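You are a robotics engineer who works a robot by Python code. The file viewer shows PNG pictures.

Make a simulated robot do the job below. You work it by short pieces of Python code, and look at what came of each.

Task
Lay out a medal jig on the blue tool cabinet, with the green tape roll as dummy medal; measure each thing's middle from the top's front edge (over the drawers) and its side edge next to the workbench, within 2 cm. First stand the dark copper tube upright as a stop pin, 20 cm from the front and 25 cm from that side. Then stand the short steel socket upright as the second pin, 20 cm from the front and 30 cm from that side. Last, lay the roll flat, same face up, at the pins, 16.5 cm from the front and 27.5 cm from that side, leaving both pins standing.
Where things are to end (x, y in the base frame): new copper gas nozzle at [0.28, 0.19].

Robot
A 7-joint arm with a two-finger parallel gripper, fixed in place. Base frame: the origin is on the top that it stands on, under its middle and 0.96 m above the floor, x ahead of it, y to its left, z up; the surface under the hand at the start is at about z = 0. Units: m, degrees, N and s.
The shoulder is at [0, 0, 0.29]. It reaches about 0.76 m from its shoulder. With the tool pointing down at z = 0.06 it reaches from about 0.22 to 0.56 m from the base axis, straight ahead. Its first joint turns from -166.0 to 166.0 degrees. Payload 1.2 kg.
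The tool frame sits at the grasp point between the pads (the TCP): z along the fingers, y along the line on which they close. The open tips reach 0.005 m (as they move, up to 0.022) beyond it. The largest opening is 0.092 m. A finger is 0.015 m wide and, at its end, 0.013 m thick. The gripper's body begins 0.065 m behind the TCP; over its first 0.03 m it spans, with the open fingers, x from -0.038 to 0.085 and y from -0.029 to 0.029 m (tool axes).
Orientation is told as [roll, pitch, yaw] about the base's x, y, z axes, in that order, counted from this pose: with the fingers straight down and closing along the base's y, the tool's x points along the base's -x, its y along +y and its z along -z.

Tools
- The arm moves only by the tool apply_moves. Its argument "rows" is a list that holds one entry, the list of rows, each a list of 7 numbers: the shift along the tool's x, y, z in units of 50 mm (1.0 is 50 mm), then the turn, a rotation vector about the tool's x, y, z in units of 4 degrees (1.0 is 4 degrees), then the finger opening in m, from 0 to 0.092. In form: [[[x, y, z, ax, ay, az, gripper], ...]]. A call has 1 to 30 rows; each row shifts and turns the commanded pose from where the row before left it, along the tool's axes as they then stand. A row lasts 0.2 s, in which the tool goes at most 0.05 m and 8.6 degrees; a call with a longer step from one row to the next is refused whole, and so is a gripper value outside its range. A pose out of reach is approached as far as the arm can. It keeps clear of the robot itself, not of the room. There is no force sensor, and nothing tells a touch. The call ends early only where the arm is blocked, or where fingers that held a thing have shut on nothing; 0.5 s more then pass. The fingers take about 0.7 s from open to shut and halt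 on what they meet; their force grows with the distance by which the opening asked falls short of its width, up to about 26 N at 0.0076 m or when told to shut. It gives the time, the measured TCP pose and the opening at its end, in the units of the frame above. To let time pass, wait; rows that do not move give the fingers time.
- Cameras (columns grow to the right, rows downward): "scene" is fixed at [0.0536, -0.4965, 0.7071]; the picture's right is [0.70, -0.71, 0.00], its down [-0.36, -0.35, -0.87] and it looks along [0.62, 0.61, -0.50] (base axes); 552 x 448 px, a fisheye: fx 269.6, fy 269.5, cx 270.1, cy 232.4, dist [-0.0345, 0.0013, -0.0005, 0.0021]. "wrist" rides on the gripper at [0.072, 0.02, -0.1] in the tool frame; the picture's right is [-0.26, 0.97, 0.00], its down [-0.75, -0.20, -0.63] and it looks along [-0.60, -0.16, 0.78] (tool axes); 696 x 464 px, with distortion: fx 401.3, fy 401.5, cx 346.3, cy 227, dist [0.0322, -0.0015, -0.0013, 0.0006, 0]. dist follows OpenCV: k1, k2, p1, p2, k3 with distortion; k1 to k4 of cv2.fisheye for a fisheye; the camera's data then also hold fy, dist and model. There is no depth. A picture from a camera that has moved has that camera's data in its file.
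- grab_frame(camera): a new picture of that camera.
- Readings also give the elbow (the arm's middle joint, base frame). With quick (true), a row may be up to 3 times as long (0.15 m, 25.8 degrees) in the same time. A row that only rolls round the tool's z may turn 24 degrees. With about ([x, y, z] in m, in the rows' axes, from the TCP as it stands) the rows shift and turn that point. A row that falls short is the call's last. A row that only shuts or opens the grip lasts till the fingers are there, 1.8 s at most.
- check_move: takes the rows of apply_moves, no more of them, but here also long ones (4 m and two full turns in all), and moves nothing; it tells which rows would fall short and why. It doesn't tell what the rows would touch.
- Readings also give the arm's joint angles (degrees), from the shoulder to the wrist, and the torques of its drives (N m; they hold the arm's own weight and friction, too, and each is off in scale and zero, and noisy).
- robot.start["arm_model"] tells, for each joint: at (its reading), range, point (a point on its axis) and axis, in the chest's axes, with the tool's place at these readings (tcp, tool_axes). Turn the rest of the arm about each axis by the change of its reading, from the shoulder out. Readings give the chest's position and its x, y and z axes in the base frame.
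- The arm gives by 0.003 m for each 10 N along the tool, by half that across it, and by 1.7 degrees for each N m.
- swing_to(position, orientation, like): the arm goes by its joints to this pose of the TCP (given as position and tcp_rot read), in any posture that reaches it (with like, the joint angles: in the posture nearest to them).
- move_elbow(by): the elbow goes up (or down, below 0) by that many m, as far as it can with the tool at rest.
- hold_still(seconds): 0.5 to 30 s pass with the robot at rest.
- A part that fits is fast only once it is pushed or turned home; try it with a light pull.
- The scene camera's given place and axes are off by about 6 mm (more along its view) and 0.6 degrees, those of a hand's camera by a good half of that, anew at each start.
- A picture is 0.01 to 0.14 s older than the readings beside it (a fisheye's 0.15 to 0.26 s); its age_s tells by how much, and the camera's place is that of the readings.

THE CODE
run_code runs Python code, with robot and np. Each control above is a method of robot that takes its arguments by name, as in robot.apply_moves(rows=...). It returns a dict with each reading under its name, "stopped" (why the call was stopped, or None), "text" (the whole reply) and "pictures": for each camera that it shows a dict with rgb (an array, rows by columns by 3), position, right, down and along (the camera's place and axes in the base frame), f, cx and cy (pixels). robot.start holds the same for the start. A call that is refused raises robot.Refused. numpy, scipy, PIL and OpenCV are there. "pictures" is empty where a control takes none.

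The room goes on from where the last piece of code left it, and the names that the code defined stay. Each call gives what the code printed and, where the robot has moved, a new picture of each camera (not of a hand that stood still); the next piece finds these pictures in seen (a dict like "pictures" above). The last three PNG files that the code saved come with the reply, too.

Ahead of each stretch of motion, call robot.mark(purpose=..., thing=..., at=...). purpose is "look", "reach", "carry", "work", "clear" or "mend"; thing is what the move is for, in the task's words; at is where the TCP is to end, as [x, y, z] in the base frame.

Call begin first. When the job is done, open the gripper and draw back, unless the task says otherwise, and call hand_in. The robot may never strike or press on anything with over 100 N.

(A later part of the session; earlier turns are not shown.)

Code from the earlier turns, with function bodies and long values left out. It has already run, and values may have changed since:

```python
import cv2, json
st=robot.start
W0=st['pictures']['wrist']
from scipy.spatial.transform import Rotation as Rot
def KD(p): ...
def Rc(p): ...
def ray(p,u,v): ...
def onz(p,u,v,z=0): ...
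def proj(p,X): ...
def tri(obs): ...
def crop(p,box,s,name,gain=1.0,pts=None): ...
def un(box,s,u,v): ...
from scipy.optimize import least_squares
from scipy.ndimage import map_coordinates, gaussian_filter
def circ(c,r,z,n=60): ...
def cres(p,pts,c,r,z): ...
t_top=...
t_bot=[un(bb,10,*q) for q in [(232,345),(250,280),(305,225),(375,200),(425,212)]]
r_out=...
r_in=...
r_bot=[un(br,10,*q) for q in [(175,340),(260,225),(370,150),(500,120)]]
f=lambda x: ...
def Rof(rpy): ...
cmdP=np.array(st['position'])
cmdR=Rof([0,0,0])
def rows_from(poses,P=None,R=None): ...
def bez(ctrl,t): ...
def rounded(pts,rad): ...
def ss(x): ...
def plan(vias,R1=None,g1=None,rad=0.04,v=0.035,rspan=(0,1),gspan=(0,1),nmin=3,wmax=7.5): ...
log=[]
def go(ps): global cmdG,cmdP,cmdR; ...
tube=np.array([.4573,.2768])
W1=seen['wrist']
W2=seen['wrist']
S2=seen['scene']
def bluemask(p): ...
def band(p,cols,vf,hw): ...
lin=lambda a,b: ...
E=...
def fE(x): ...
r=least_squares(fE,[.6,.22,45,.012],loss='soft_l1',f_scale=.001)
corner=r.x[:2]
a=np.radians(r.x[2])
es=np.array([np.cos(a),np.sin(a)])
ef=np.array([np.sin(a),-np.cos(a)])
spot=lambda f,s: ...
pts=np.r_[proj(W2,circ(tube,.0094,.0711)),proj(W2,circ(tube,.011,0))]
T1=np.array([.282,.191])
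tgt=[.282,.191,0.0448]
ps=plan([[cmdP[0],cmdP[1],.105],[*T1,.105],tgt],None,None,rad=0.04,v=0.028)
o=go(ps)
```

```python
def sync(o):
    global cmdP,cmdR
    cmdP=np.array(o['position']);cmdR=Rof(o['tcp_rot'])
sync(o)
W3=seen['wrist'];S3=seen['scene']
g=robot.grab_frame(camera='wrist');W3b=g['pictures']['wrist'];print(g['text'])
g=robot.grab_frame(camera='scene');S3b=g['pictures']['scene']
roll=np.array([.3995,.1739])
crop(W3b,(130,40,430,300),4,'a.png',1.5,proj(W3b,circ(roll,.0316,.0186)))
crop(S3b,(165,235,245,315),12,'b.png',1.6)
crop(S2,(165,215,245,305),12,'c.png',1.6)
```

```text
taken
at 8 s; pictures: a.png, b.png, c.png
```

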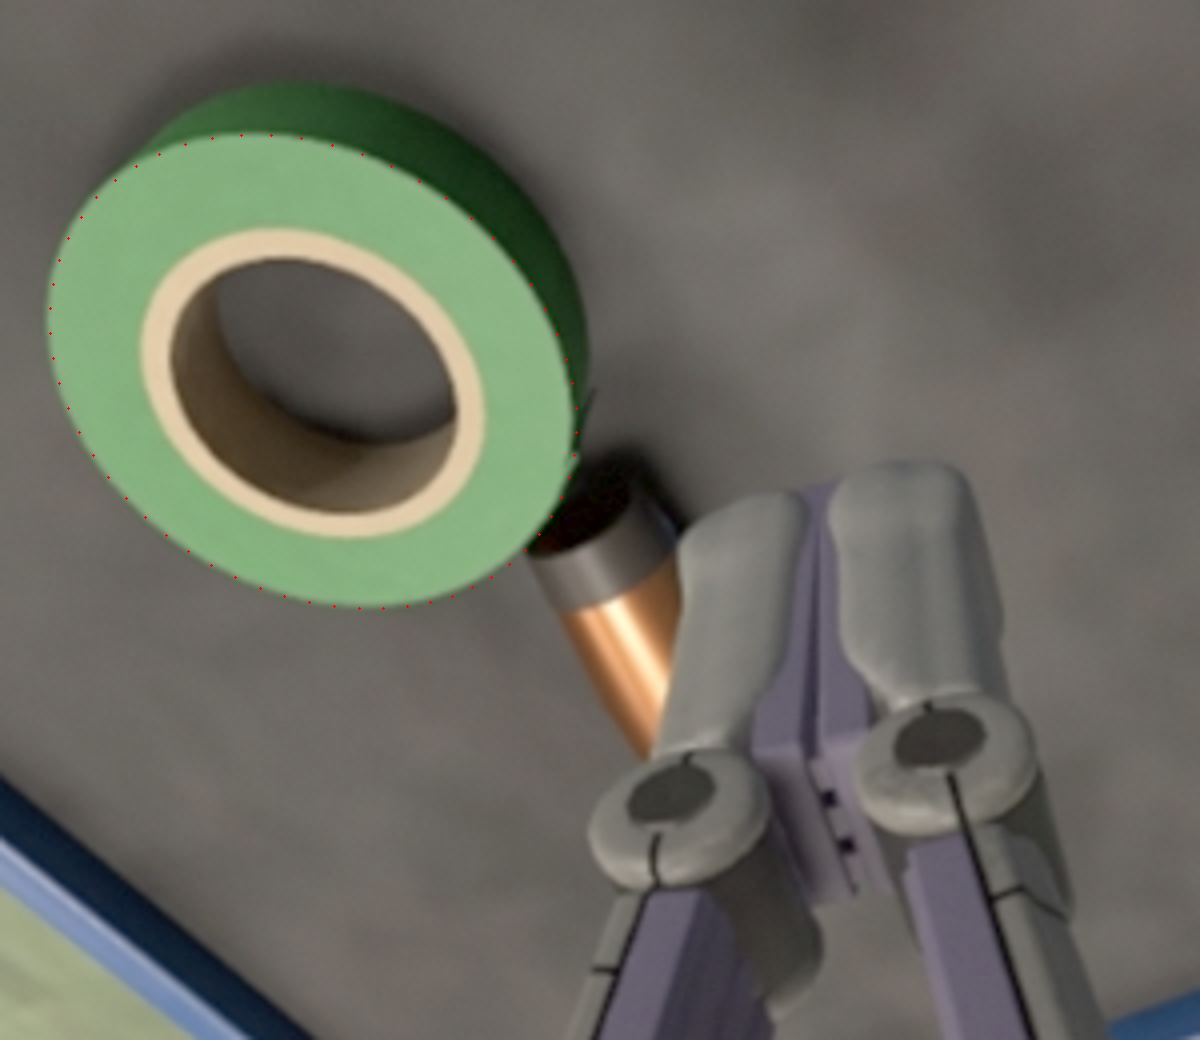

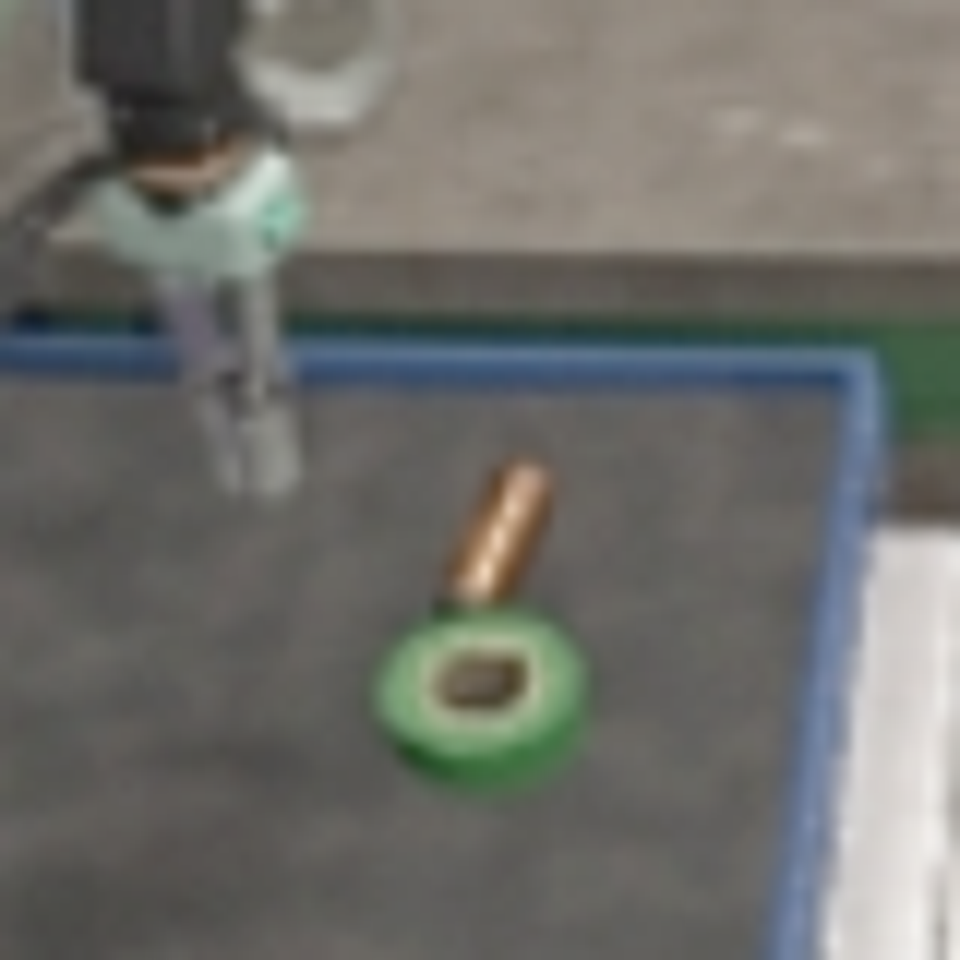

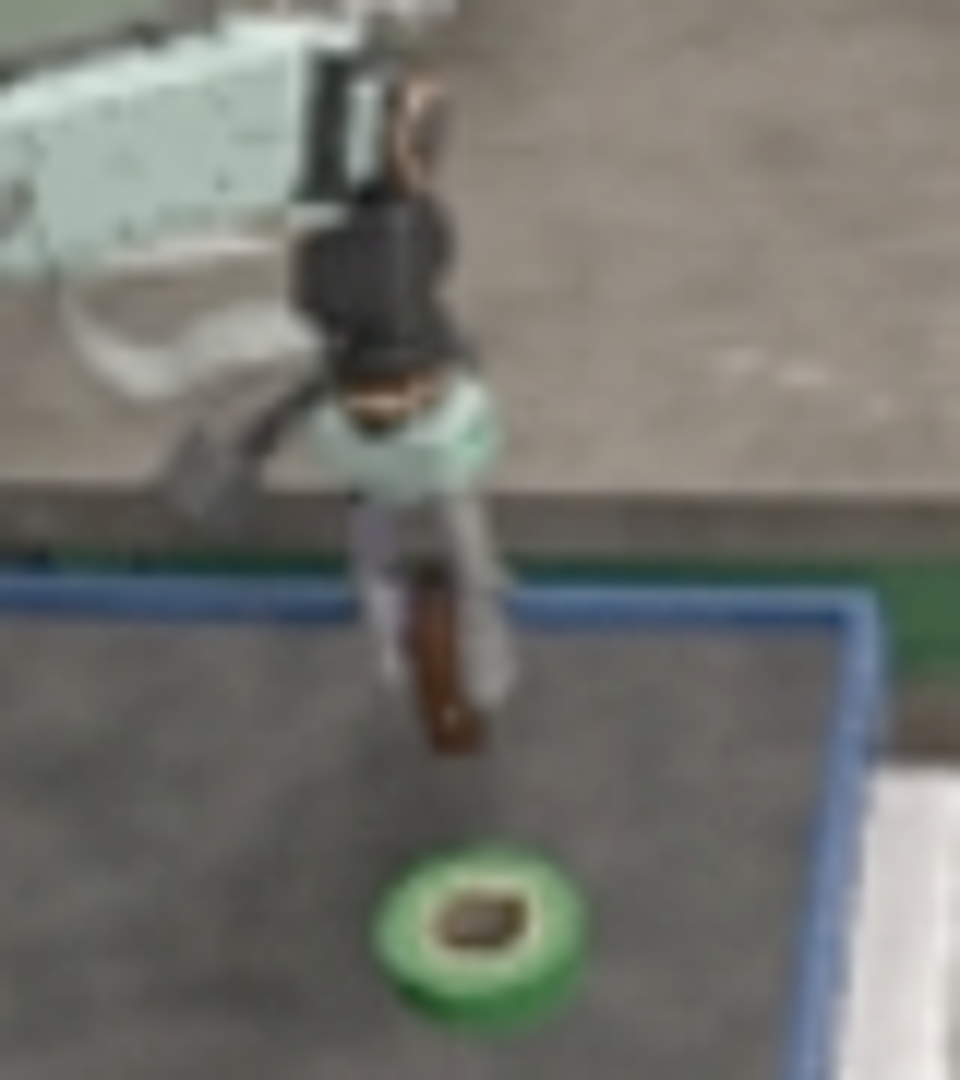

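```python
def toolray(p,o,u,v):
    R=Rof(o['tcp_rot']);return R.T@(np.array(p['position'])-o['position']),R.T@ray(p,u,v)
def ony(p,o,u,v,y):
    c,d=toolray(p,o,u,v);return c+d*(y-c[1])/d[1]
o1,o2,o3=log[:3]
b1=(160,120)
for dy in (0,-.0015,-.0025):
  print('dy',dy)
  for n,q,s in [('L tip near',(372,268),-1),('L tip far',(440,400),-1),('L top near',(268,555),-1),('L top far',(352,688),-1),('R tip near',(1047,112),1),('R top near',(1152,362),1),('R top far',(1170,535),1)]:
    print(' ',n,ony(W1,o1,*un(b1,4,*q),s*.02835+dy))
b2=(270,100)
print('W2')
for n,q,s in [('L tip near',(168,345),-1),('L top near',(97,672),-1),('L top far',(170,856),-1),('R tip near',(487,272),1),('R top near',(535,575),1)]:
    print(' ',n,ony(W2,o2,*un(b2,5,*q),s*.0114-.0018))
t2_top=[un(b2,5,*q) for q in [(169,865),(200,795),(270,750),(345,737),(430,752),(495,800),(523,865),(490,940),(420,975),(350,985),(260,970),(195,925)]]
t2_bot=[un(b2,5,*q) for q in [(228,180),(265,130),(315,103),(365,96),(430,112),(480,155)]]
bt1=(285,50)
t1_top=[un(bt1,8,*q) for q in [(254,765),(280,675),(350,610),(440,587),(540,612),(605,680),(628,765),(590,870),(520,918),(440,930),(340,905),(275,840)]]
t1_bot=[un(bt1,8,*q) for q in [(303,180),(340,130),(400,96),(455,88),(530,108),(590,170)]]
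for nm,p,oo,a,b in [('W1',W1,o2,t1_top,t1_bot),('W2',W2,o2,t2_top,t2_bot)]:
  for h in (.070,.072,.074):
    rt=least_squares(lambda x:cres(p,a,x[:2],x[2],h),[*tube,.01]).x
    rb=least_squares(lambda x:cres(p,b,x[:2],.0115,0),[*tube]).x
    R=Rof(oo['tcp_rot'])
    print(nm,h,rt,rb,'tool',R.T@(np.r_[rt[:2],h]-oo['position']),R.T@(np.r_[rb,0]-oo['position']))
b3=(130,40)
print('lying: scene',onz(S3b,*un((165,235),12,527,472),.0115),onz(S3b,*un((165,235),12,470,600),.0115))
for q in [(527,555),(560,617),(650,765),(675,545),(575,505)]: print(onz(W3b,*un(b3,4,*q),.0115))
for l in log: print(l['joint torques'])
```

```text
dy 0
  L tip near [ 0.0108 -0.0283  0.01  ]
  L tip far [-0.0037 -0.0283  0.0105]
  L top near [ 0.0115 -0.0283 -0.0249]
  L top far [-0.0017 -0.0283 -0.0248]
  R tip near [-0.0025  0.0284  0.0332]
  R top near [ 0.0121  0.0284 -0.0247]
  R top far [-0.0055  0.0284 -0.021 ]
dy -0.0015
  L tip near [ 0.0089 -0.0298  0.0134]
  L tip far [-0.0061 -0.0298  0.0139]
  L top near [ 0.0096 -0.0298 -0.0226]
  L top far [-0.0039 -0.0298 -0.0225]
  R tip near [0.0112 0.0268 0.0088]
  R top near [ 0.023   0.0268 -0.0385]
  R top far [ 0.0086  0.0268 -0.0356]
dy -0.0025
  L tip near [ 0.0076 -0.0308  0.0157]
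  L tip far [-0.0076 -0.0308  0.0162]
  L top near [ 0.0084 -0.0309 -0.021 ]
  L top far [-0.0055 -0.0309 -0.0209]
  R tip near [ 0.0202  0.0259 -0.0075]
  R top near [ 0.0303  0.0259 -0.0478]
  R top far [ 0.0181  0.0259 -0.0452]
W2
  L tip near [ 0.007  -0.0132  0.0247]
  L top near [ 0.0092 -0.0132 -0.0143]
  L top far [-0.0038 -0.0132 -0.0161]
  R tip near [0.0036 0.0096 0.0306]
  R top near [-0.006   0.0096  0.0063]
W1 0.07 [0.4586 0.2754 0.0094] [0.4586 0.2751] tool [ 0.0001 -0.0014 -0.0247] [ 0.0003 -0.0018  0.0453]
W1 0.072 [0.4576 0.2752 0.0093] [0.4586 0.2751] tool [ 0.0011 -0.0011 -0.0267] [ 0.0003 -0.0018  0.0453]
W1 0.074 [0.4566 0.2749 0.0091] [0.4586 0.2751] tool [ 0.0021 -0.0008 -0.0287] [ 0.0003 -0.0018  0.0453]
W2 0.07 [0.4578 0.2754 0.0093] [0.4569 0.2755] tool [ 0.0008 -0.001  -0.0247] [ 0.0016 -0.0005  0.0453]
W2 0.072 [0.4558 0.2749 0.0091] [0.4569 0.2755] tool [ 0.0027 -0.0004 -0.0267] [ 0.0016 -0.0005  0.0453]
W2 0.074 [0.4538 0.2744 0.0088] [0.4569 0.2755] tool [ 0.0047  0.0002 -0.0287] [ 0.0016 -0.0005  0.0453]
lying: scene [0.4863 0.2867 0.0115] [0.4325 0.2437 0.0115]
[0.4207 0.201  0.0115]
[0.4299 0.2069 0.0115]
[0.4536 0.224  0.0115]
[0.4139 0.2206 0.0115]
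[0.4111 0.2063 0.0115]
[-0.35, -10.39, 0.24, -3.94, 0.07, 0.01, 0.09]
[-0.85, -10.39, 0.26, -3.71, -0.02, 0.14, 0.11]
[-0.33, -9.15, 0.39, -3.46, 0.09, 0.19, 0.12]
at 8 s; pictures: none, as the robot has not moved
```

```python
am=st['arm_model'];chest=np.array([0,0,0.2903])
def fk(q):
    R=np.eye(3);t=np.zeros(3);pts=[]
    for i in range(7):
        ax=np.array(am['axis'][i]);ax/=np.linalg.norm(ax);p=np.array(am['point'][i])
        pts.append(R@p+t+chest)
        Ri=Rot.from_rotvec(ax*np.radians(q[i]-am['at'][i])).as_matrix()
        t=t+R@(p-Ri@p);R=R@Ri
    return R@np.array(am['tcp'])+t+chest,R@np.array(am['tool_axes']).T,pts
print(fk(o3['joint angles'])[0],o3['position'])
lo,hi=np.array(am['range']).T
def ik(P,R,q0):
    def f(q):
        p,r,_=fk(q);return np.r_[(p-P)*1000,Rot.from_matrix(r.T@R).as_rotvec(degrees=True)*3,0.01*(q-q0)]
    s=least_squares(f,np.clip(q0,lo+1e-3,hi-1e-3),bounds=(lo,hi));return s.x,np.abs(s.fun[:6]).max()
# lying tube: rings and silhouette
def ring(tip,ang,s,r,n=80):
    a=np.array([np.cos(np.radians(ang)),np.sin(np.radians(ang)),0]);b=np.array([-a[1],a[0],0]);t=np.linspace(0,2*np.pi,n,endpoint=False)
    return np.r_[tip,.0115]+s*a+r*(np.outer(np.cos(t),b)+np.outer(np.sin(t),[0,0,1]))
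tip=np.array([.4150,.2095]);ang=38.5
prof=[(0,.0094),(.008,.0103),(.02,.0115),(.045,.0115),(.071,.0115)]
crop(W3b,(240,130,360,260),8,'a.png',1.7,np.vstack([proj(W3b,ring(tip,ang,s,r)) for s,r in prof]))
q3=np.array(o3['joint angles'])
for th in (15,20,25,30):
    Rg=Rof([0,-th,ang]);Pg=np.array([.444,.233,.0115])-0.014*Rg[:,2]
    qg,e=ik(Pg,Rg,q3);print('th',th,'toolz',Rg[:,2],qg.round(0),round(e,2))
    for yaw in (38,10,-15,-45,70,100):
        Rp=Rof([0,90-th,yaw]);Pp=np.array([.282,.191,.035])-0.014*Rp[:,2]
        q,e=ik(Pp,Rp,qg);print('   yaw',yaw,q.round(0),round(e,2),'wrist',fk(q)[2][5],fk(q)[2][4])
```

```text
[0.3677 0.2341 0.1037] [0.3676, 0.2333, 0.1038]
th 15 toolz [ 0.2026  0.1611 -0.9659] [-28.  59.  -3.  85.  -6.  22.  -9.] 0.0
   yaw 38 [-37.  87.  -4.  44.   0. 115.  -4.] 26.01 wrist [0.4173 0.2999 0.1185] [0.3836 0.2774 0.154 ]
   yaw 10 [-17.  91.  22.  42.   0. 115.  23.] 15.54 wrist [0.4658 0.2138 0.1077] [0.4319 0.1894 0.1418]
   yaw -15 [ -5.  93.  33.  46.  20. 109.  18.] 0.01 wrist [0.4779 0.1385 0.0894] [0.4451 0.1307 0.1315]
   yaw -45 [25. 93. 52. 78.  9. 75. 46.] 0.0 wrist [0.4254 0.0476 0.0894] [0.4019 0.0185 0.1283]
   yaw 70 [-58.  94. -31.  40.  -0. 115. -32.] 5.46 wrist [0.3444 0.3773 0.0962] [0.3087 0.3539 0.1291]
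   yaw 100 [-80.  92. -48.  64. -20.  90. -30.] 0.0 wrist [0.2468 0.3907 0.0894] [0.2223 0.3742 0.1345]
th 20 toolz [ 0.2677  0.2129 -0.9397] [-27.  58.  -3.  90.  -7.  13. -10.] 0.0
   yaw 38 [-37.  87.  -3.  42.   0. 115.  -4.] 16.15 wrist [0.4214 0.3018 0.1246] [0.3869 0.2787 0.1589]
   yaw 10 [-18.  90.  20.  40.   0. 115.  22.] 7.2 wrist [0.4685 0.2195 0.1152] [0.4335 0.1952 0.1483]
   yaw -15 [ -3.  88.  34.  53.  19. 102.  20.] 0.01 wrist [0.4726 0.1399 0.1069] [0.4412 0.1299 0.1496]
   yaw -45 [24. 88. 49. 82.  4. 71. 49.] 0.0 wrist [0.4215 0.0515 0.1069] [0.398  0.0203 0.1441]
   yaw 70 [-54.  92. -24.  40. -12. 114. -17.] 0.01 wrist [0.3495 0.3764 0.1069] [0.3232 0.3469 0.1436]
   yaw 100 [-81.  88. -47.  69. -17.  85. -34.] 0.0 wrist [0.2477 0.3853 0.1069] [0.2202 0.3698 0.1506]
th 25 toolz [ 0.3307  0.2631 -0.9063] [-26.  57.  -3.  95.  -8.   4. -11.] 0.0
   yaw 38 [-37.  88.  -3.  40.   0. 115.  -4.] 6.31 wrist [0.4253 0.3037 0.1306] [0.39   0.2799 0.1636]
   yaw 10 [-21.  89.  15.  40.   9. 114.  11.] 0.01 wrist [0.4694 0.224  0.1238] [0.4312 0.2081 0.1584]
   yaw -15 [-2. 84. 34. 59. 18. 96. 22.] 0.01 wrist [0.4658 0.1417 0.1238] [0.4357 0.1291 0.1668]
   yaw -45 [23. 83. 46. 86. -1. 66. 53.] 0.0 wrist [0.4166 0.0564 0.1238] [0.3937 0.0234 0.1598]
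   yaw 70 [-55.  86. -24.  49. -12. 106. -17.] 0.01 wrist [0.3471 0.3698 0.1238] [0.321  0.3425 0.1623]
   yaw 100 [-82.  85. -45.  74. -13.  80. -37.] 0.0 wrist [0.249  0.3784 0.1238] [0.2189 0.364  0.1662]
th 30 toolz [ 0.3913  0.3113 -0.866 ] [-26.  57.  -3.  99.  -9.  -4. -12.] 0.0
   yaw 38 [-36.  85.  -3.  43.  -0. 112.  -3.] 0.01 wrist [0.4253 0.3029 0.1401] [0.3904 0.2789 0.1735]
   yaw 10 [-20.  83.  15.  49.   9. 106.  11.] 0.01 wrist [0.4611 0.2226 0.1401] [0.4251 0.2065 0.1769]
   yaw -15 [-1. 81. 34. 65. 15. 89. 25.] 0.01 wrist [0.4576 0.1439 0.1401] [0.4288 0.1284 0.1829]
   yaw -45 [20. 78. 41. 89. -6. 62. 57.] 0.0 wrist [0.4106 0.0624 0.1401] [0.3889 0.028  0.1755]
   yaw 70 [-56.  82. -24.  56. -12.  99. -18.] 0.01 wrist [0.3442 0.3619 0.1401] [0.318  0.3366 0.1799]
   yaw 100 [-81.  80. -43.  78.  -9.  75. -41.] 0.0 wrist [0.2504 0.3701 0.1401] [0.2184 0.357  0.1814]
at 8 s; pictures: a.png
```

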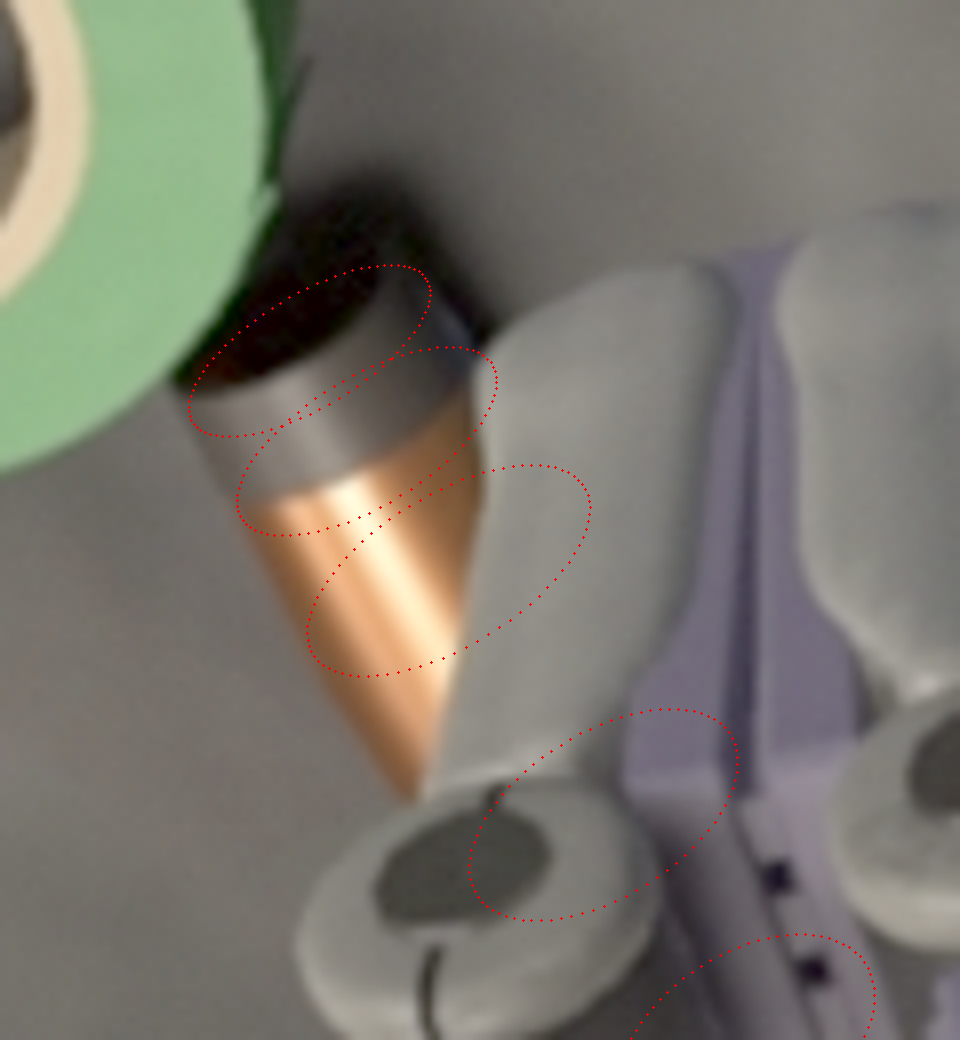

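```python
cmdG=0.0
tip=np.array([.413,.208]);ang=38;th=25
av=np.array([np.cos(np.radians(ang)),np.sin(np.radians(ang)),0])
Cg=np.r_[tip,.0115]+.038*av
Rg=Rof([0,-th,ang]);Pg=Cg-0.013*Rg[:,2]
pre=Pg-0.04*Rg[:,2]
for yaw in (0,-10,-15,-25,75):
    Rp=Rof([0,90-th,yaw]);Pp=np.array([.282,.191,.034])-0.013*Rp[:,2]
    ps=[(pre,Rg,.05),(Pg,Rg,.05),(Pg+[0,0,.06],Rg,.05),(Pp+[0,0,.06],Rp,.05),(Pp,Rp,.05)]
    print(yaw,robot.check_move(rows=[rows_from(ps)])['text'])
robot.mark(purpose='mend',thing='dark copper tube',at=[float(x) for x in pre])
o=go(plan([pre-0.03*Rg[:,2],pre],Rg,0.05,rad=0.03,v=0.02,gspan=(0,.7),wmax=6))
```

```text
0 every row is in reach
-10 every row is in reach
-15 every row is in reach
-25 every row is in reach
75 every row is in reach
7 rows; cmd [0.4253 0.2176 0.0595] | stopped None
time: 10.1
position: [0.426, 0.2175, 0.0587]
tcp_rot: [0.2, -24.9, 38.1]
opening: 0.0496
joint angles: [-25.9, 49.1, -2.9, 101.4, -7.9, 5.1, -11.1]
joint torques: [0.07, -8.33, 0.05, -3.51, -0.13, -0.24, 0.06]
elbow: [0.2175, 0.1025, 0.454]
joints allow a turn about the tool's z of: [220.0, -190.0]
chest position: [0.0006, -0.0004, 0.2903]
chest axes: [[1.0, 0.0, 0.0], [0.0, 1.0, 0.0], [0.0, 0.0, 1.0]]
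at 10 s; pictures: scene, wrist
```

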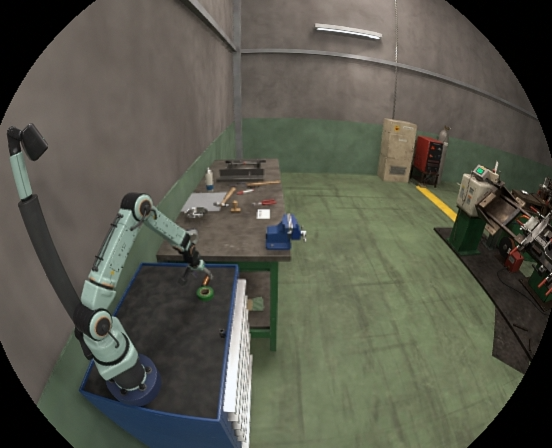

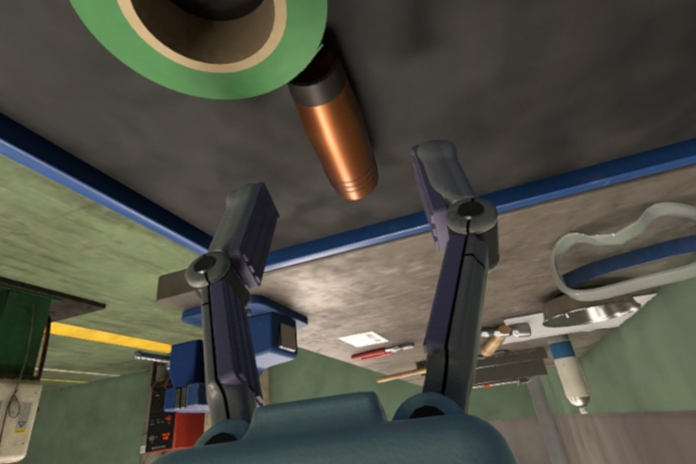

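```python
W4=seen['wrist'];o4=o
pts=np.vstack([proj(W4,ring(tip,ang,s,r)) for s,r in prof]+[proj(W4,circ(roll,.0316,.0186,200))])
crop(W4,(255,20,415,220),6,'a.png',1.7,pts)
crop(W4,(170,120,520,310),4,'b.png',1.8)
crop(W0,(70,130,650,380),3,'c.png',1.5)
```

```text
at 10 s; pictures: a.png, b.png, c.png
```

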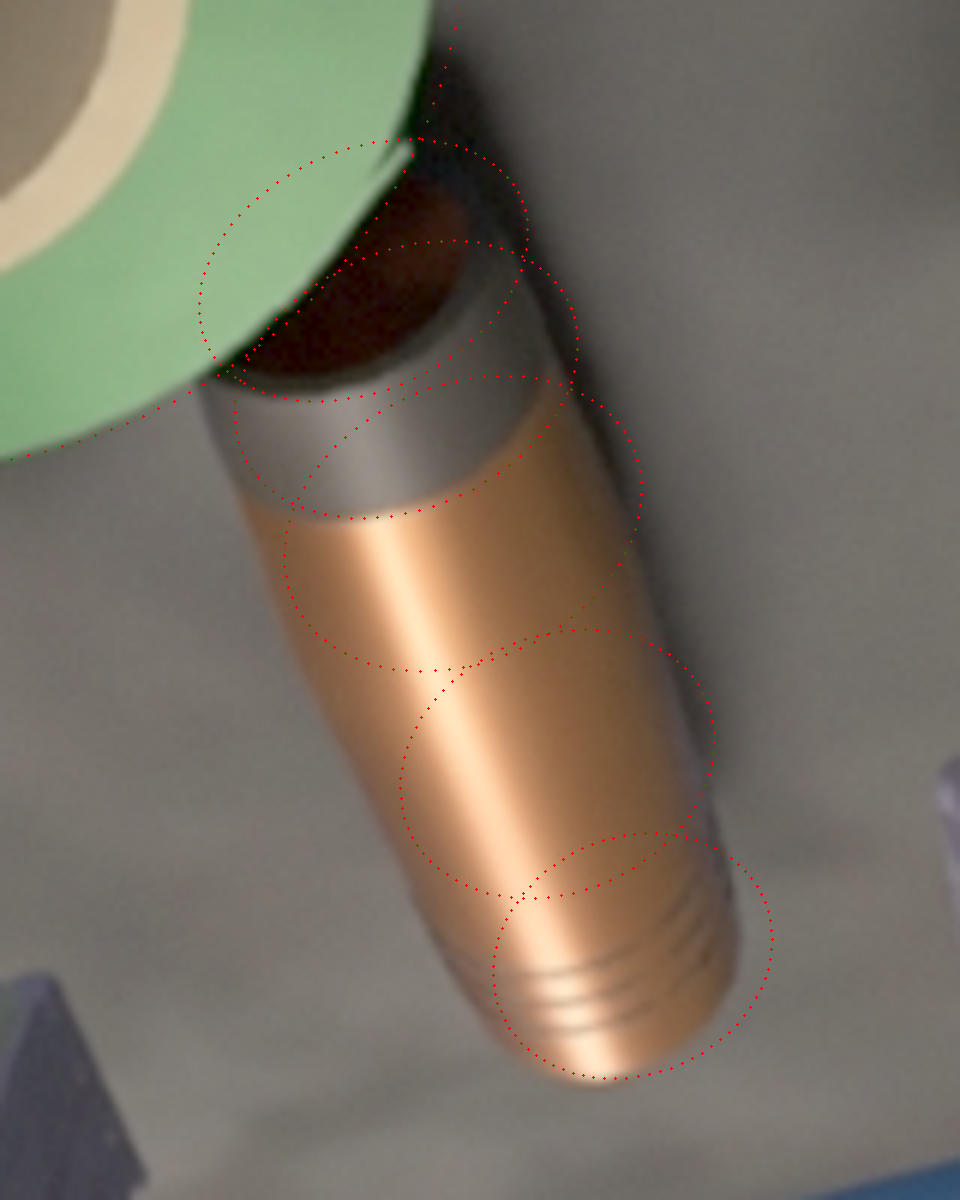

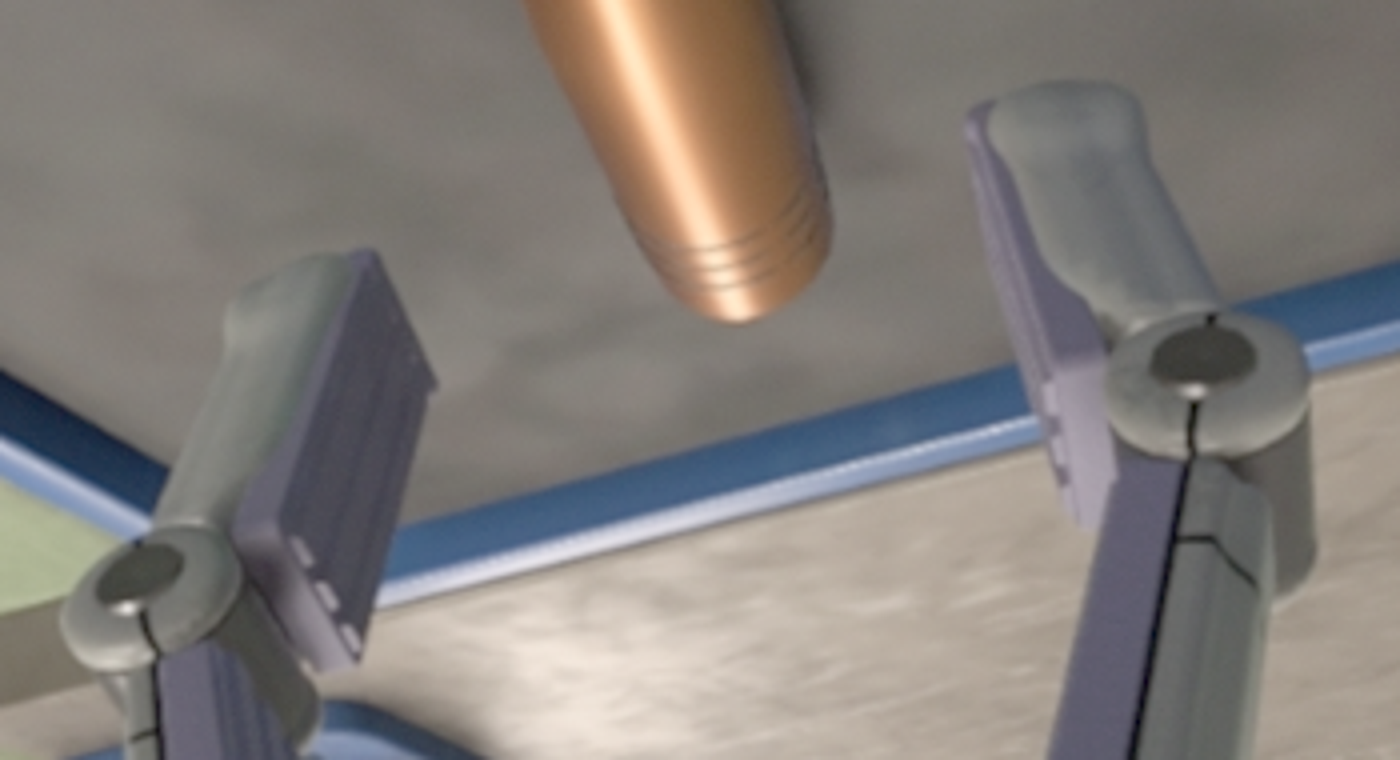

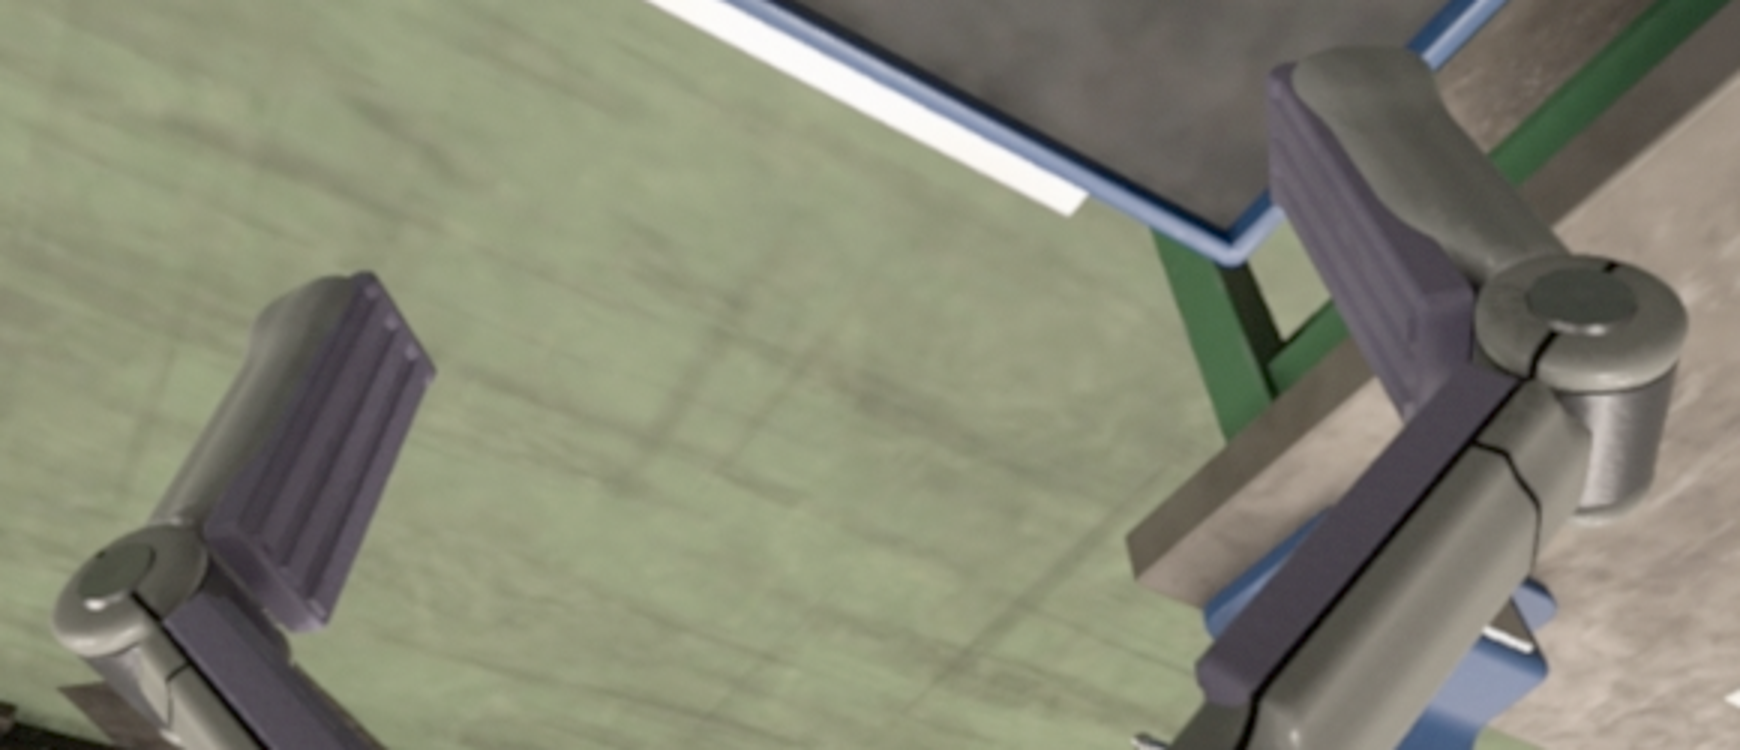

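```python
def corr(p,x):
    q=dict(p);R=Rc(p);Rn=R@Rot.from_rotvec(x[3:6]).as_matrix()
    q['position']=np.array(p['position'])+R@x[:3];q['right'],q['down'],q['along']=Rn.T;return q
def rays(p,pts):
    K,D=KD(p);n=cv2.undistortPoints(np.array(pts,float).reshape(-1,1,2),K,D).reshape(-1,2);return np.c_[n,np.ones(len(n))]@Rc(p).T
def onzs(p,pts,z):
    d=rays(p,pts);o_=np.array(p['position']);return o_+d*((z-o_[2])/d[:,2])[:,None]
def cr(p,pts,c,r,z): return np.linalg.norm(onzs(p,pts,z)[:,:2]-c,axis=1)-r
r3_out=[un(b3,4,*q) for q in [(46,310),(80,210),(160,150),(250,133),(380,163),(480,225),(548,320),(573,420),(500,570),(380,607),(240,577),(130,500),(65,405)]]
r3_in=[un(b3,4,*q) for q in [(171,350),(200,287),(280,258),(370,283),(435,340),(457,410),(430,480),(350,514),(260,492),(195,430)]]
r3_bot=[un(b3,4,*q) for q in [(200,105),(300,83),(420,113),(520,190),(575,280),(222,330),(280,405),(370,443),(430,435)]]
b4=(255,20)
r4_out=[un(b4,6,*q) for q in [(433,10),(412,100),(300,295),(200,377),(100,428),(10,457)]]
r4_in=[un(b4,6,*q) for q in [(113,10),(85,100),(10,190)]]
fing=[(W0,st,.092,[(un((70,130),3,370,270),1,-1),(un((70,130),3,437,372),-1,-1),(un((70,130),3,1270,72),1,1),(un((70,130),3,1271,195),-1,1)]),
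      (W1,o1,.0567,[(un(b1,4,372,268),1,-1),(un(b1,4,441,400),-1,-1),(un(b1,4,1047,112),1,1)]),
      (W4,o4,.0496,[(un((170,120),4,373,248),1,-1),(un((170,120),4,438,383),-1,-1),(un((170,120),4,966,115),1,1)]),
      (W2,o2,.0228,[(un(b2,5,168,343),1,-1),(un(b2,5,486,268),1,1)])]
views=[W0,W1,W2,W3b,W4]
def BA(x,full=False):
    cam=x[:6];rc,rr,ri,rh=x[6:8],x[8],x[9],x[10];tc,tr,tb,thh=x[11:13],x[13],x[14],x[15];c,a,eh,ew=x[16:18],x[18],x[19],x[20];fz=x[21:25];z0=x[25];tx=x[26];pe=x[27:57].reshape(5,6);fw=x[57]
    V={id(p):corr(p,cam+pe[i]) for i,p in enumerate(views)};w0,w1,w2,w3,w4=[V[id(p)] for p in views]
    R2=Rof(o2['tcp_rot']);c2=(np.array(o2['position'])+R2@[tx,0,0])[:2]
    g={}
    g['roll']=np.r_[cr(w0,r_out,rc,rr,rh),cr(w0,r_in,rc,ri,rh),cr(w0,r_bot,rc,rr,z0),cr(w3,r3_out,rc,rr,rh),cr(w3,r3_in,rc,ri,rh),cr(w3,r3_bot[:5],rc,rr,z0),cr(w3,r3_bot[5:],rc,ri,z0),cr(w4,r4_out,rc,rr,rh),cr(w4,r4_in,rc,ri,rh)]/.0004
    g['tube']=np.r_[cr(w0,t_top,tc,tr,thh),cr(w0,t_bot,tc,tb,z0),cr(w1,t1_top,tc,tr,thh),cr(w1,t1_bot,tc,tb,z0),cr(w2,t2_top,c2,tr,thh),cr(w2,t2_bot,c2,tb,z0)]/.0004
    es=np.array([np.cos(a),np.sin(a)]);ef=np.array([np.sin(a),-np.cos(a)]);r=[]
    for k in E:
        for p,(inn,out) in E[k]:
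            n=ef if k=='f' else es
            r+=list((onzs(V[id(p)],out,eh)[:,:2]-c)@n);r+=list((onzs(V[id(p)],inn,z0)[:,:2]-c)@n+ew)
    g['edge']=np.array(r)/.002
    r=[]
    for i,(p,oo,w,L) in enumerate(fing):
        for uv,sx,sy in L: r+=list(proj(corr(p,cam),np.array(oo['position'])+Rof(oo['tcp_rot'])@[sx*.0075,sy*(w/2+fw),fz[i]])[0]-uv)
    g['fing']=np.array(r)/1.2
    g['prior']=np.r_[cam[:3]/.003,cam[3:]/.006,(fz[0]-.005)/.001,z0/.002,(pe[:,:3]/.0004).ravel(),(pe[:,3:]/.0015).ravel(),fw/.0005]
    return g if full else np.concatenate(list(g.values()))
x0=np.r_[np.zeros(6),roll,.0316,.017,.0186,tube,.0094,.0115,.071,.6087,.2238,np.radians(44.5),.01,.008,.005,.016,.018,.021,0,0,np.zeros(30),0]
s=least_squares(BA,x0,loss='soft_l1',x_scale=.001);x=s.x;CAM=x[:6].copy()
sd=np.sqrt(np.diag(np.linalg.inv(s.jac.T@s.jac)))
print('cam',x[:3],np.degrees(x[3:6]));print('roll',x[6:11]);print('tube',x[11:16],'tx',x[26]);print('corner',x[16:18],np.degrees(x[18]),x[19:21]);print('tips',x[21:25],sd[21:25],'z0',x[25],sd[25],x[57])
print({k:round(float(np.sqrt((v**2).mean())),2) for k,v in BA(x,True).items()})
XB=x.copy()
w4=corr(W4,CAM)
sil=[un(b4,6,*q) for q in [(300,665),(345,755),(400,865),(450,965),(640,560),(672,675),(705,785),(730,875)]]
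endp=[un(b4,6,*q) for q in [(520,1058),(600,1087),(680,1057),(730,990)]]
tipp=[un(b4,6,*q) for q in [(230,382),(320,396),(400,372),(470,312)]]
def ringd(p,pts,tp,an,s_,r_):
    Q=proj(p,ring(tp,an,s_,r_,720));return np.array([np.linalg.norm(Q-q,axis=1).min() for q in pts])*.0003
def fl(y):
    a=np.array([np.cos(np.radians(y[2])),np.sin(np.radians(y[2])),0]);P=np.r_[y[:2],.0115]
    n=np.cross(rays(w4,sil),a);n/=np.linalg.norm(n,axis=1)[:,None]
    return np.r_[np.abs(n@(P-w4['position']))-y[3],ringd(w4,endp,y[:2],y[2],y[4],y[3]),ringd(w4,tipp,y[:2],y[2],0,.0092)]
y=least_squares(fl,[*tip,37,.0115,.071],x_scale=[.001,.001,1,.001,.001],diff_step=1e-4);print(y.x,np.abs(y.fun).max())
```

```text
cam [0.001  0.0003 0.0017] [-0.0545 -0.0615 -0.1436]
roll [0.4007 0.174  0.0315 0.0171 0.0186]
tube [0.458  0.2764 0.0092 0.0108 0.0711] tx 0.00045673581025708137
corner [0.609 0.225] 44.84803239037663 [0.0102 0.0084]
tips [0.0031 0.0137 0.0149 0.0218] [0.0017 0.0019 0.0019 0.002 ] z0 0.0003580363572160858 0.0012434919774455097 0.00039145606827335457
{'roll': 0.59, 'tube': 0.46, 'edge': 0.36, 'fing': 1.37, 'prior': 0.65}
[ 0.4145  0.2081 37.2772  0.0114  0.0712] 0.00030903359491656567
at 10 s; pictures: none, as the robot has not moved
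```

```python
tip=y.x[:2].copy();ang=float(y.x[2]);TL=.0712
av=np.array([np.cos(np.radians(ang)),np.sin(np.radians(ang)),0])
Cg=np.r_[tip,.0113]+.038*av
Rg=Rof([0,-th,ang]);Pg=Cg-0.0135*Rg[:,2]
cmdP=cmdP+0.6*(np.array(o4['position'])-cmdP)
robot.mark(purpose='mend',thing='dark copper tube',at=[float(x) for x in Pg])
ps=plan([Pg],Rg,0.040,v=0.014)
ps.append((ps[-1][0],ps[-1][1],0.040))
ps.append((ps[-1][0],ps[-1][1],0.0))
o=go(ps)
```

```text
6 rows; cmd [0.4402 0.2277 0.0235] | stopped None
time: 12.0
position: [0.4398, 0.2287, 0.023]
tcp_rot: [0.1, -24.9, 37.1]
opening: 0.0225
joint angles: [-26.1, 56.8, -2.3, 94.7, -7.0, 4.1, -9.9]
joint torques: [-0.36, -9.11, 0.0, -3.06, 0.13, -0.23, 0.11]
elbow: [0.2329, 0.1108, 0.4247]
joints allow a turn about the tool's z of: [230.0, -200.0]
chest position: [0.0006, -0.0004, 0.2903]
chest axes: [[1.0, 0.0, 0.0], [0.0, 1.0, 0.0], [0.0, 0.0, 1.0]]
at 12 s; pictures: scene, wrist
```

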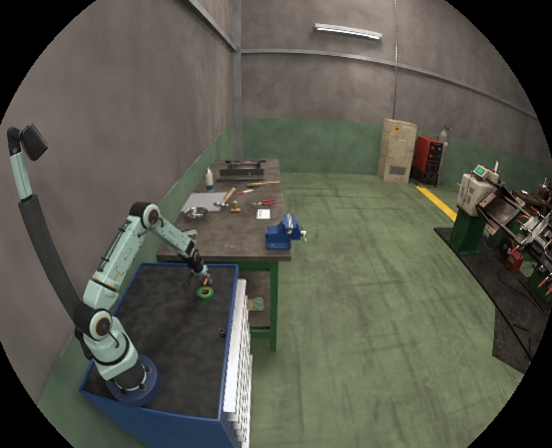

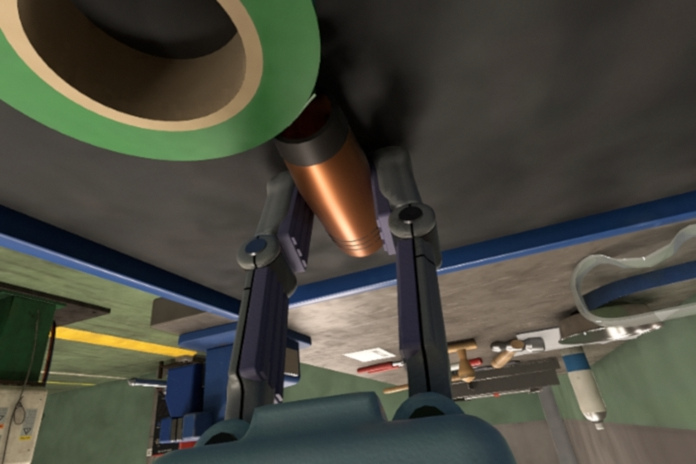

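```python
W5=seen['wrist'];o5=o;w5=corr(W5,CAM)
prof=[(0,.0092),(.008,.0101),(.022,.0113),(TL,.0113)]
crop(W5,(240,80,440,280),5,'a.png',1.8,np.vstack([proj(w5,ring(tip,ang,s_,r_)) for s_,r_ in prof]))
R5=Rof(o5['tcp_rot']);P5=np.array(o5['position'])
baseT=R5.T@(np.r_[tip,.0113]+TL*av-P5);axT=R5.T@av;print(baseT,axT)
baseT[1]=0
yawP=-10
Rp=Rof([0,90-24.9,yawP]);print(Rp@axT)
Pp=np.r_[T1,0]-Rp@baseT;print(Pp)
def plan_e(vias,e0,e1,n,rad,rspan,g1=None,gspan=(0,1)):
    g1=cmdG if g1 is None else g1
    C=rounded([cmdP]+list(vias),rad);s=np.r_[0,np.cumsum(np.linalg.norm(np.diff(C,axis=0),axis=1))];L=s[-1];out=[]
    for t in np.arange(1,n+1)/n:
        x=ss(t);w=ss((t-rspan[0])/(rspan[1]-rspan[0]))
        out.append((np.array([np.interp(x*L,s,C[:,k]) for k in range(3)]),Rof(np.array(e0)+(np.array(e1)-e0)*w),cmdG+(g1-cmdG)*np.clip((t-gspan[0])/(gspan[1]-gspan[0]),0,1)))
    return out
ps=plan_e([cmdP+[0.003,0.004,.07],Pp+[0,0,.055],Pp+[0,0,.012]],[0,-th,ang],[0,65.1,yawP],28,0.04,(0.14,.96))
rw=np.array(rows_from(ps));print(np.linalg.norm(rw[:,3:6],axis=1).max()*4,np.linalg.norm(rw[:,:3],axis=1).max()*50)
print(robot.check_move(rows=[rw.tolist()])['text'])
q=np.array(o5['joint angles'])
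for p,r,g in ps[::2]+[ps[-1]]:
    q,e=ik(p,r,q);print(p,q.round(0),round(e,2),'base z',round((p+r@baseT)[2],3))
```

```text
[-0.0301 -0.001   0.0269] [-0.907   0.0024  0.421 ]
[ 0.0004  0.0023 -1.    ]
[0.2935 0.189  0.0386]
6.642120061657107 12.708532983568386
every row is in reach
[0.4402 0.2277 0.0244] [-26.  57.  -2.  95.  -7.   4. -10.] 0.0 base z 0.013
[0.4405 0.2281 0.0311] [-26.  56.  -2.  95.  -7.   5. -10.] 0.0 base z 0.019
[0.441  0.2288 0.0435] [-26.  54.  -2.  95.  -7.   7.  -9.] 0.0 base z 0.031
[0.4414 0.2297 0.0606] [-27.  52.  -2.  92.  -5.  15.  -7.] 0.0 base z 0.046
[0.4357 0.2289 0.0802] [-28.  51.  -2.  87.  -3.  28.  -3.] 0.0 base z 0.061
[0.417  0.2241 0.0923] [-29.  50.  -1.  84.  -1.  42.   2.] 0.0 base z 0.068
[0.3932 0.2174 0.0935] [-28.  52.   2.  79.   1.  55.   7.] 0.0 base z 0.064
[0.3687 0.2104 0.0936] [-25.  56.   6.  74.   2.  67.  12.] 0.0 base z 0.059
[0.3448 0.2036 0.0936] [-20.  60.  12.  71.   3.  78.  17.] 0.0 base z 0.055
[0.3224 0.1972 0.0928] [-15.  64.  19.  69.   5.  86.  21.] 0.0 base z 0.053
[0.3043 0.192  0.0847] [-9. 69. 25. 68.  7. 91. 24.] 0.0 base z 0.044
[0.2957 0.1896 0.0704] [-6. 76. 29. 64.  9. 95. 26.] 0.0 base z 0.031
[0.2937 0.189  0.0582] [-5. 81. 31. 60. 10. 98. 26.] 0.0 base z 0.019
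[0.2935 0.189  0.0515] [-5. 83. 32. 58. 10. 99. 27.] 0.0 base z 0.013
[0.2935 0.189  0.0506] [-5. 84. 32. 58. 10. 99. 27.] 0.0 base z 0.012
at 12 s; pictures: scene, wrist, a.png
```

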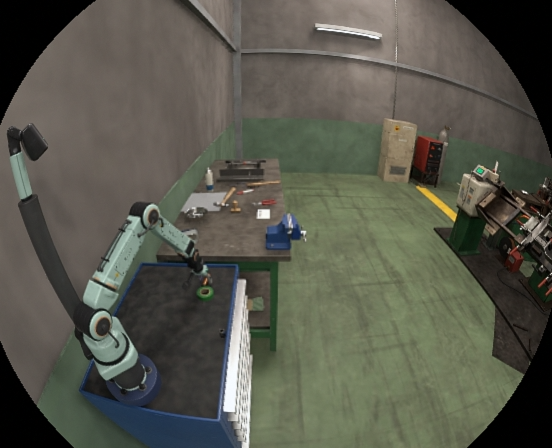

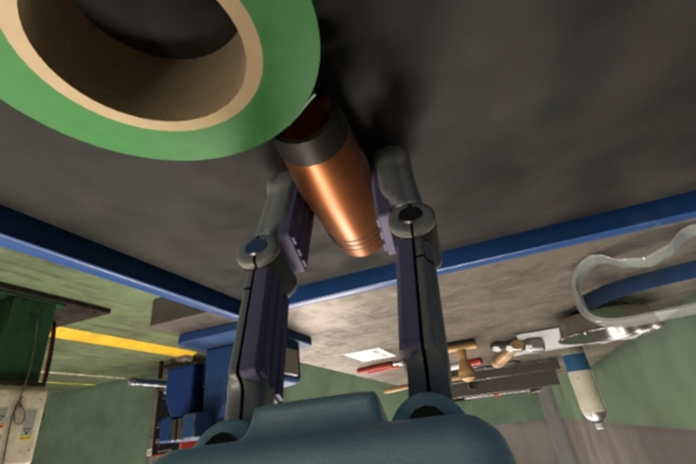

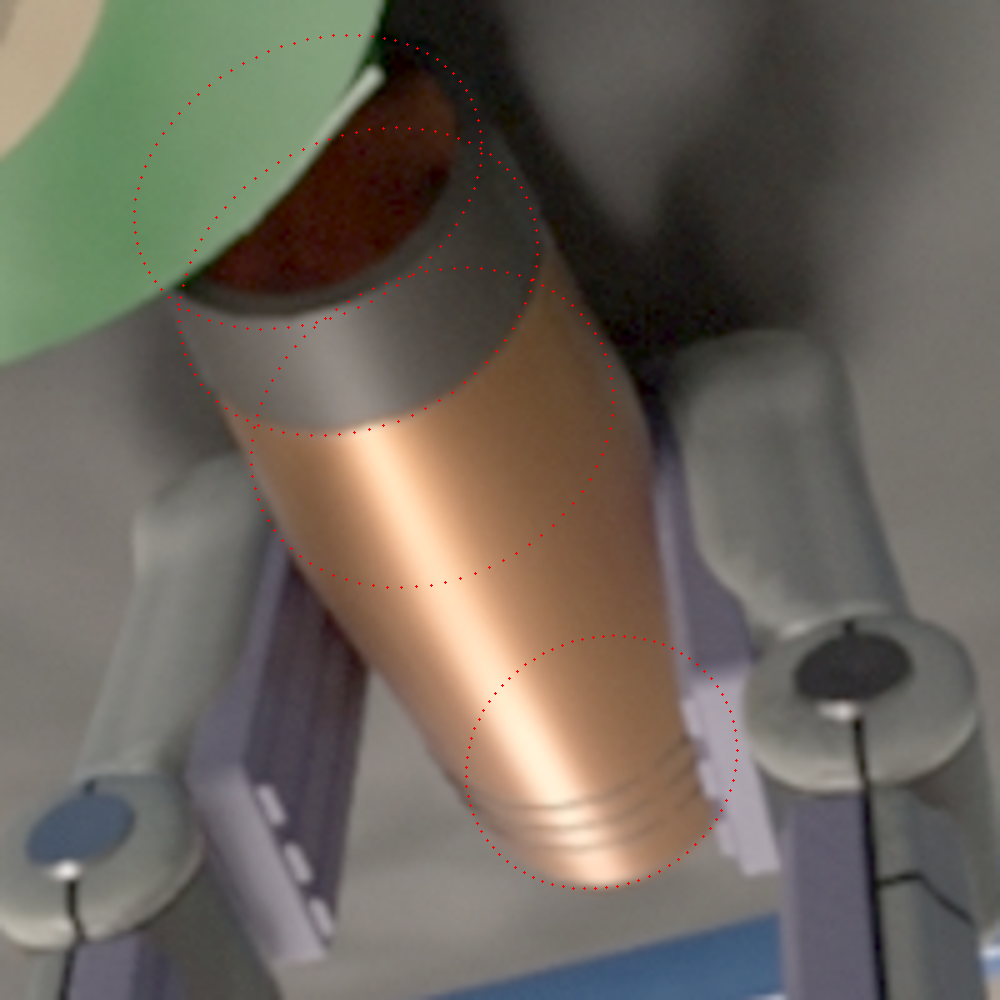

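```python
yawP=-20
Rp=Rof([0,65.1,yawP]);Pp=np.r_[T1,0]-Rp@baseT
ps=plan_e([cmdP+[0.003,0.004,.07],Pp+[0,0,.055],Pp+[0,0,.011]],[0,-th,ang],[0,65.1,yawP],28,0.04,(0.14,.96))
rw=np.array(rows_from(ps));print(np.linalg.norm(rw[:,3:6],axis=1).max()*4)
robot.mark(purpose='mend',thing='dark copper tube',at=[float(v) for v in Pp])
o=go(ps)
```

```text
6.969222219206195
28 rows; cmd [0.293  0.187  0.0496] | stopped None
time: 18.0
position: [0.292, 0.187, 0.0491]
tcp_rot: [-0.3, 65.1, -20.6]
opening: 0.0225
joint angles: [4.2, 83.2, 38.5, 66.0, 6.4, 90.4, 36.7]
joint torques: [-0.41, -8.8, 2.53, -2.01, -0.25, 0.69, 0.02]
elbow: [0.2914, -0.004, 0.2998]
joints allow a turn about the tool's z of: [210.0, -290.0]
chest position: [0.0006, -0.0004, 0.2903]
chest axes: [[1.0, 0.0, 0.0], [0.0, 1.0, 0.0], [0.0, 0.0, 1.0]]
at 18 s; pictures: scene, wrist
```

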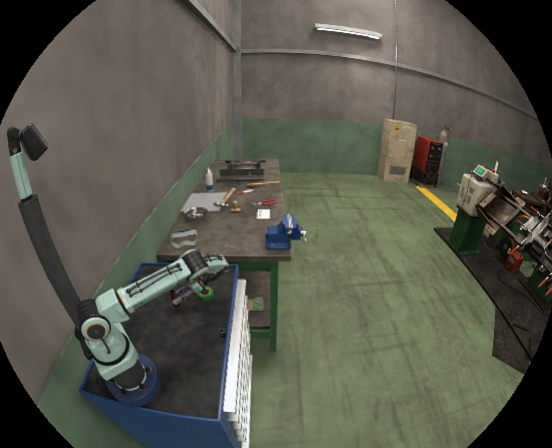

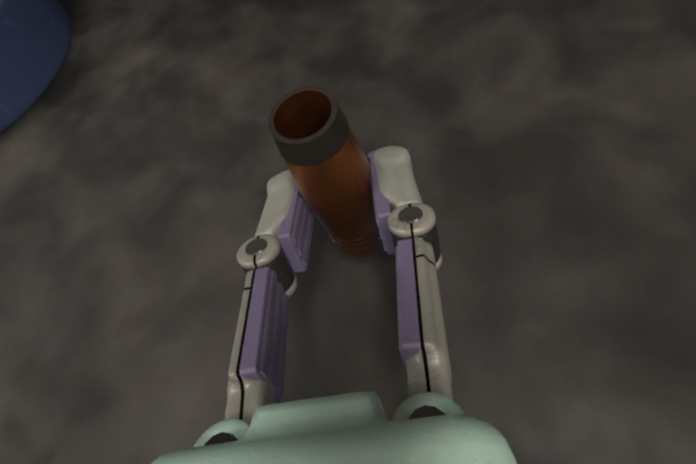

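```python
W6=seen['wrist'];S6=seen['scene'];o6=o
crop(W6,(240,80,440,280),5,'a.png',1.9,np.vstack([proj(w5,ring(tip,ang,s_,r_)) for s_,r_ in prof]))
crop(S6,(155,240,245,320),11,'b.png',1.6)
```

```text
at 18 s; pictures: a.png, b.png
```

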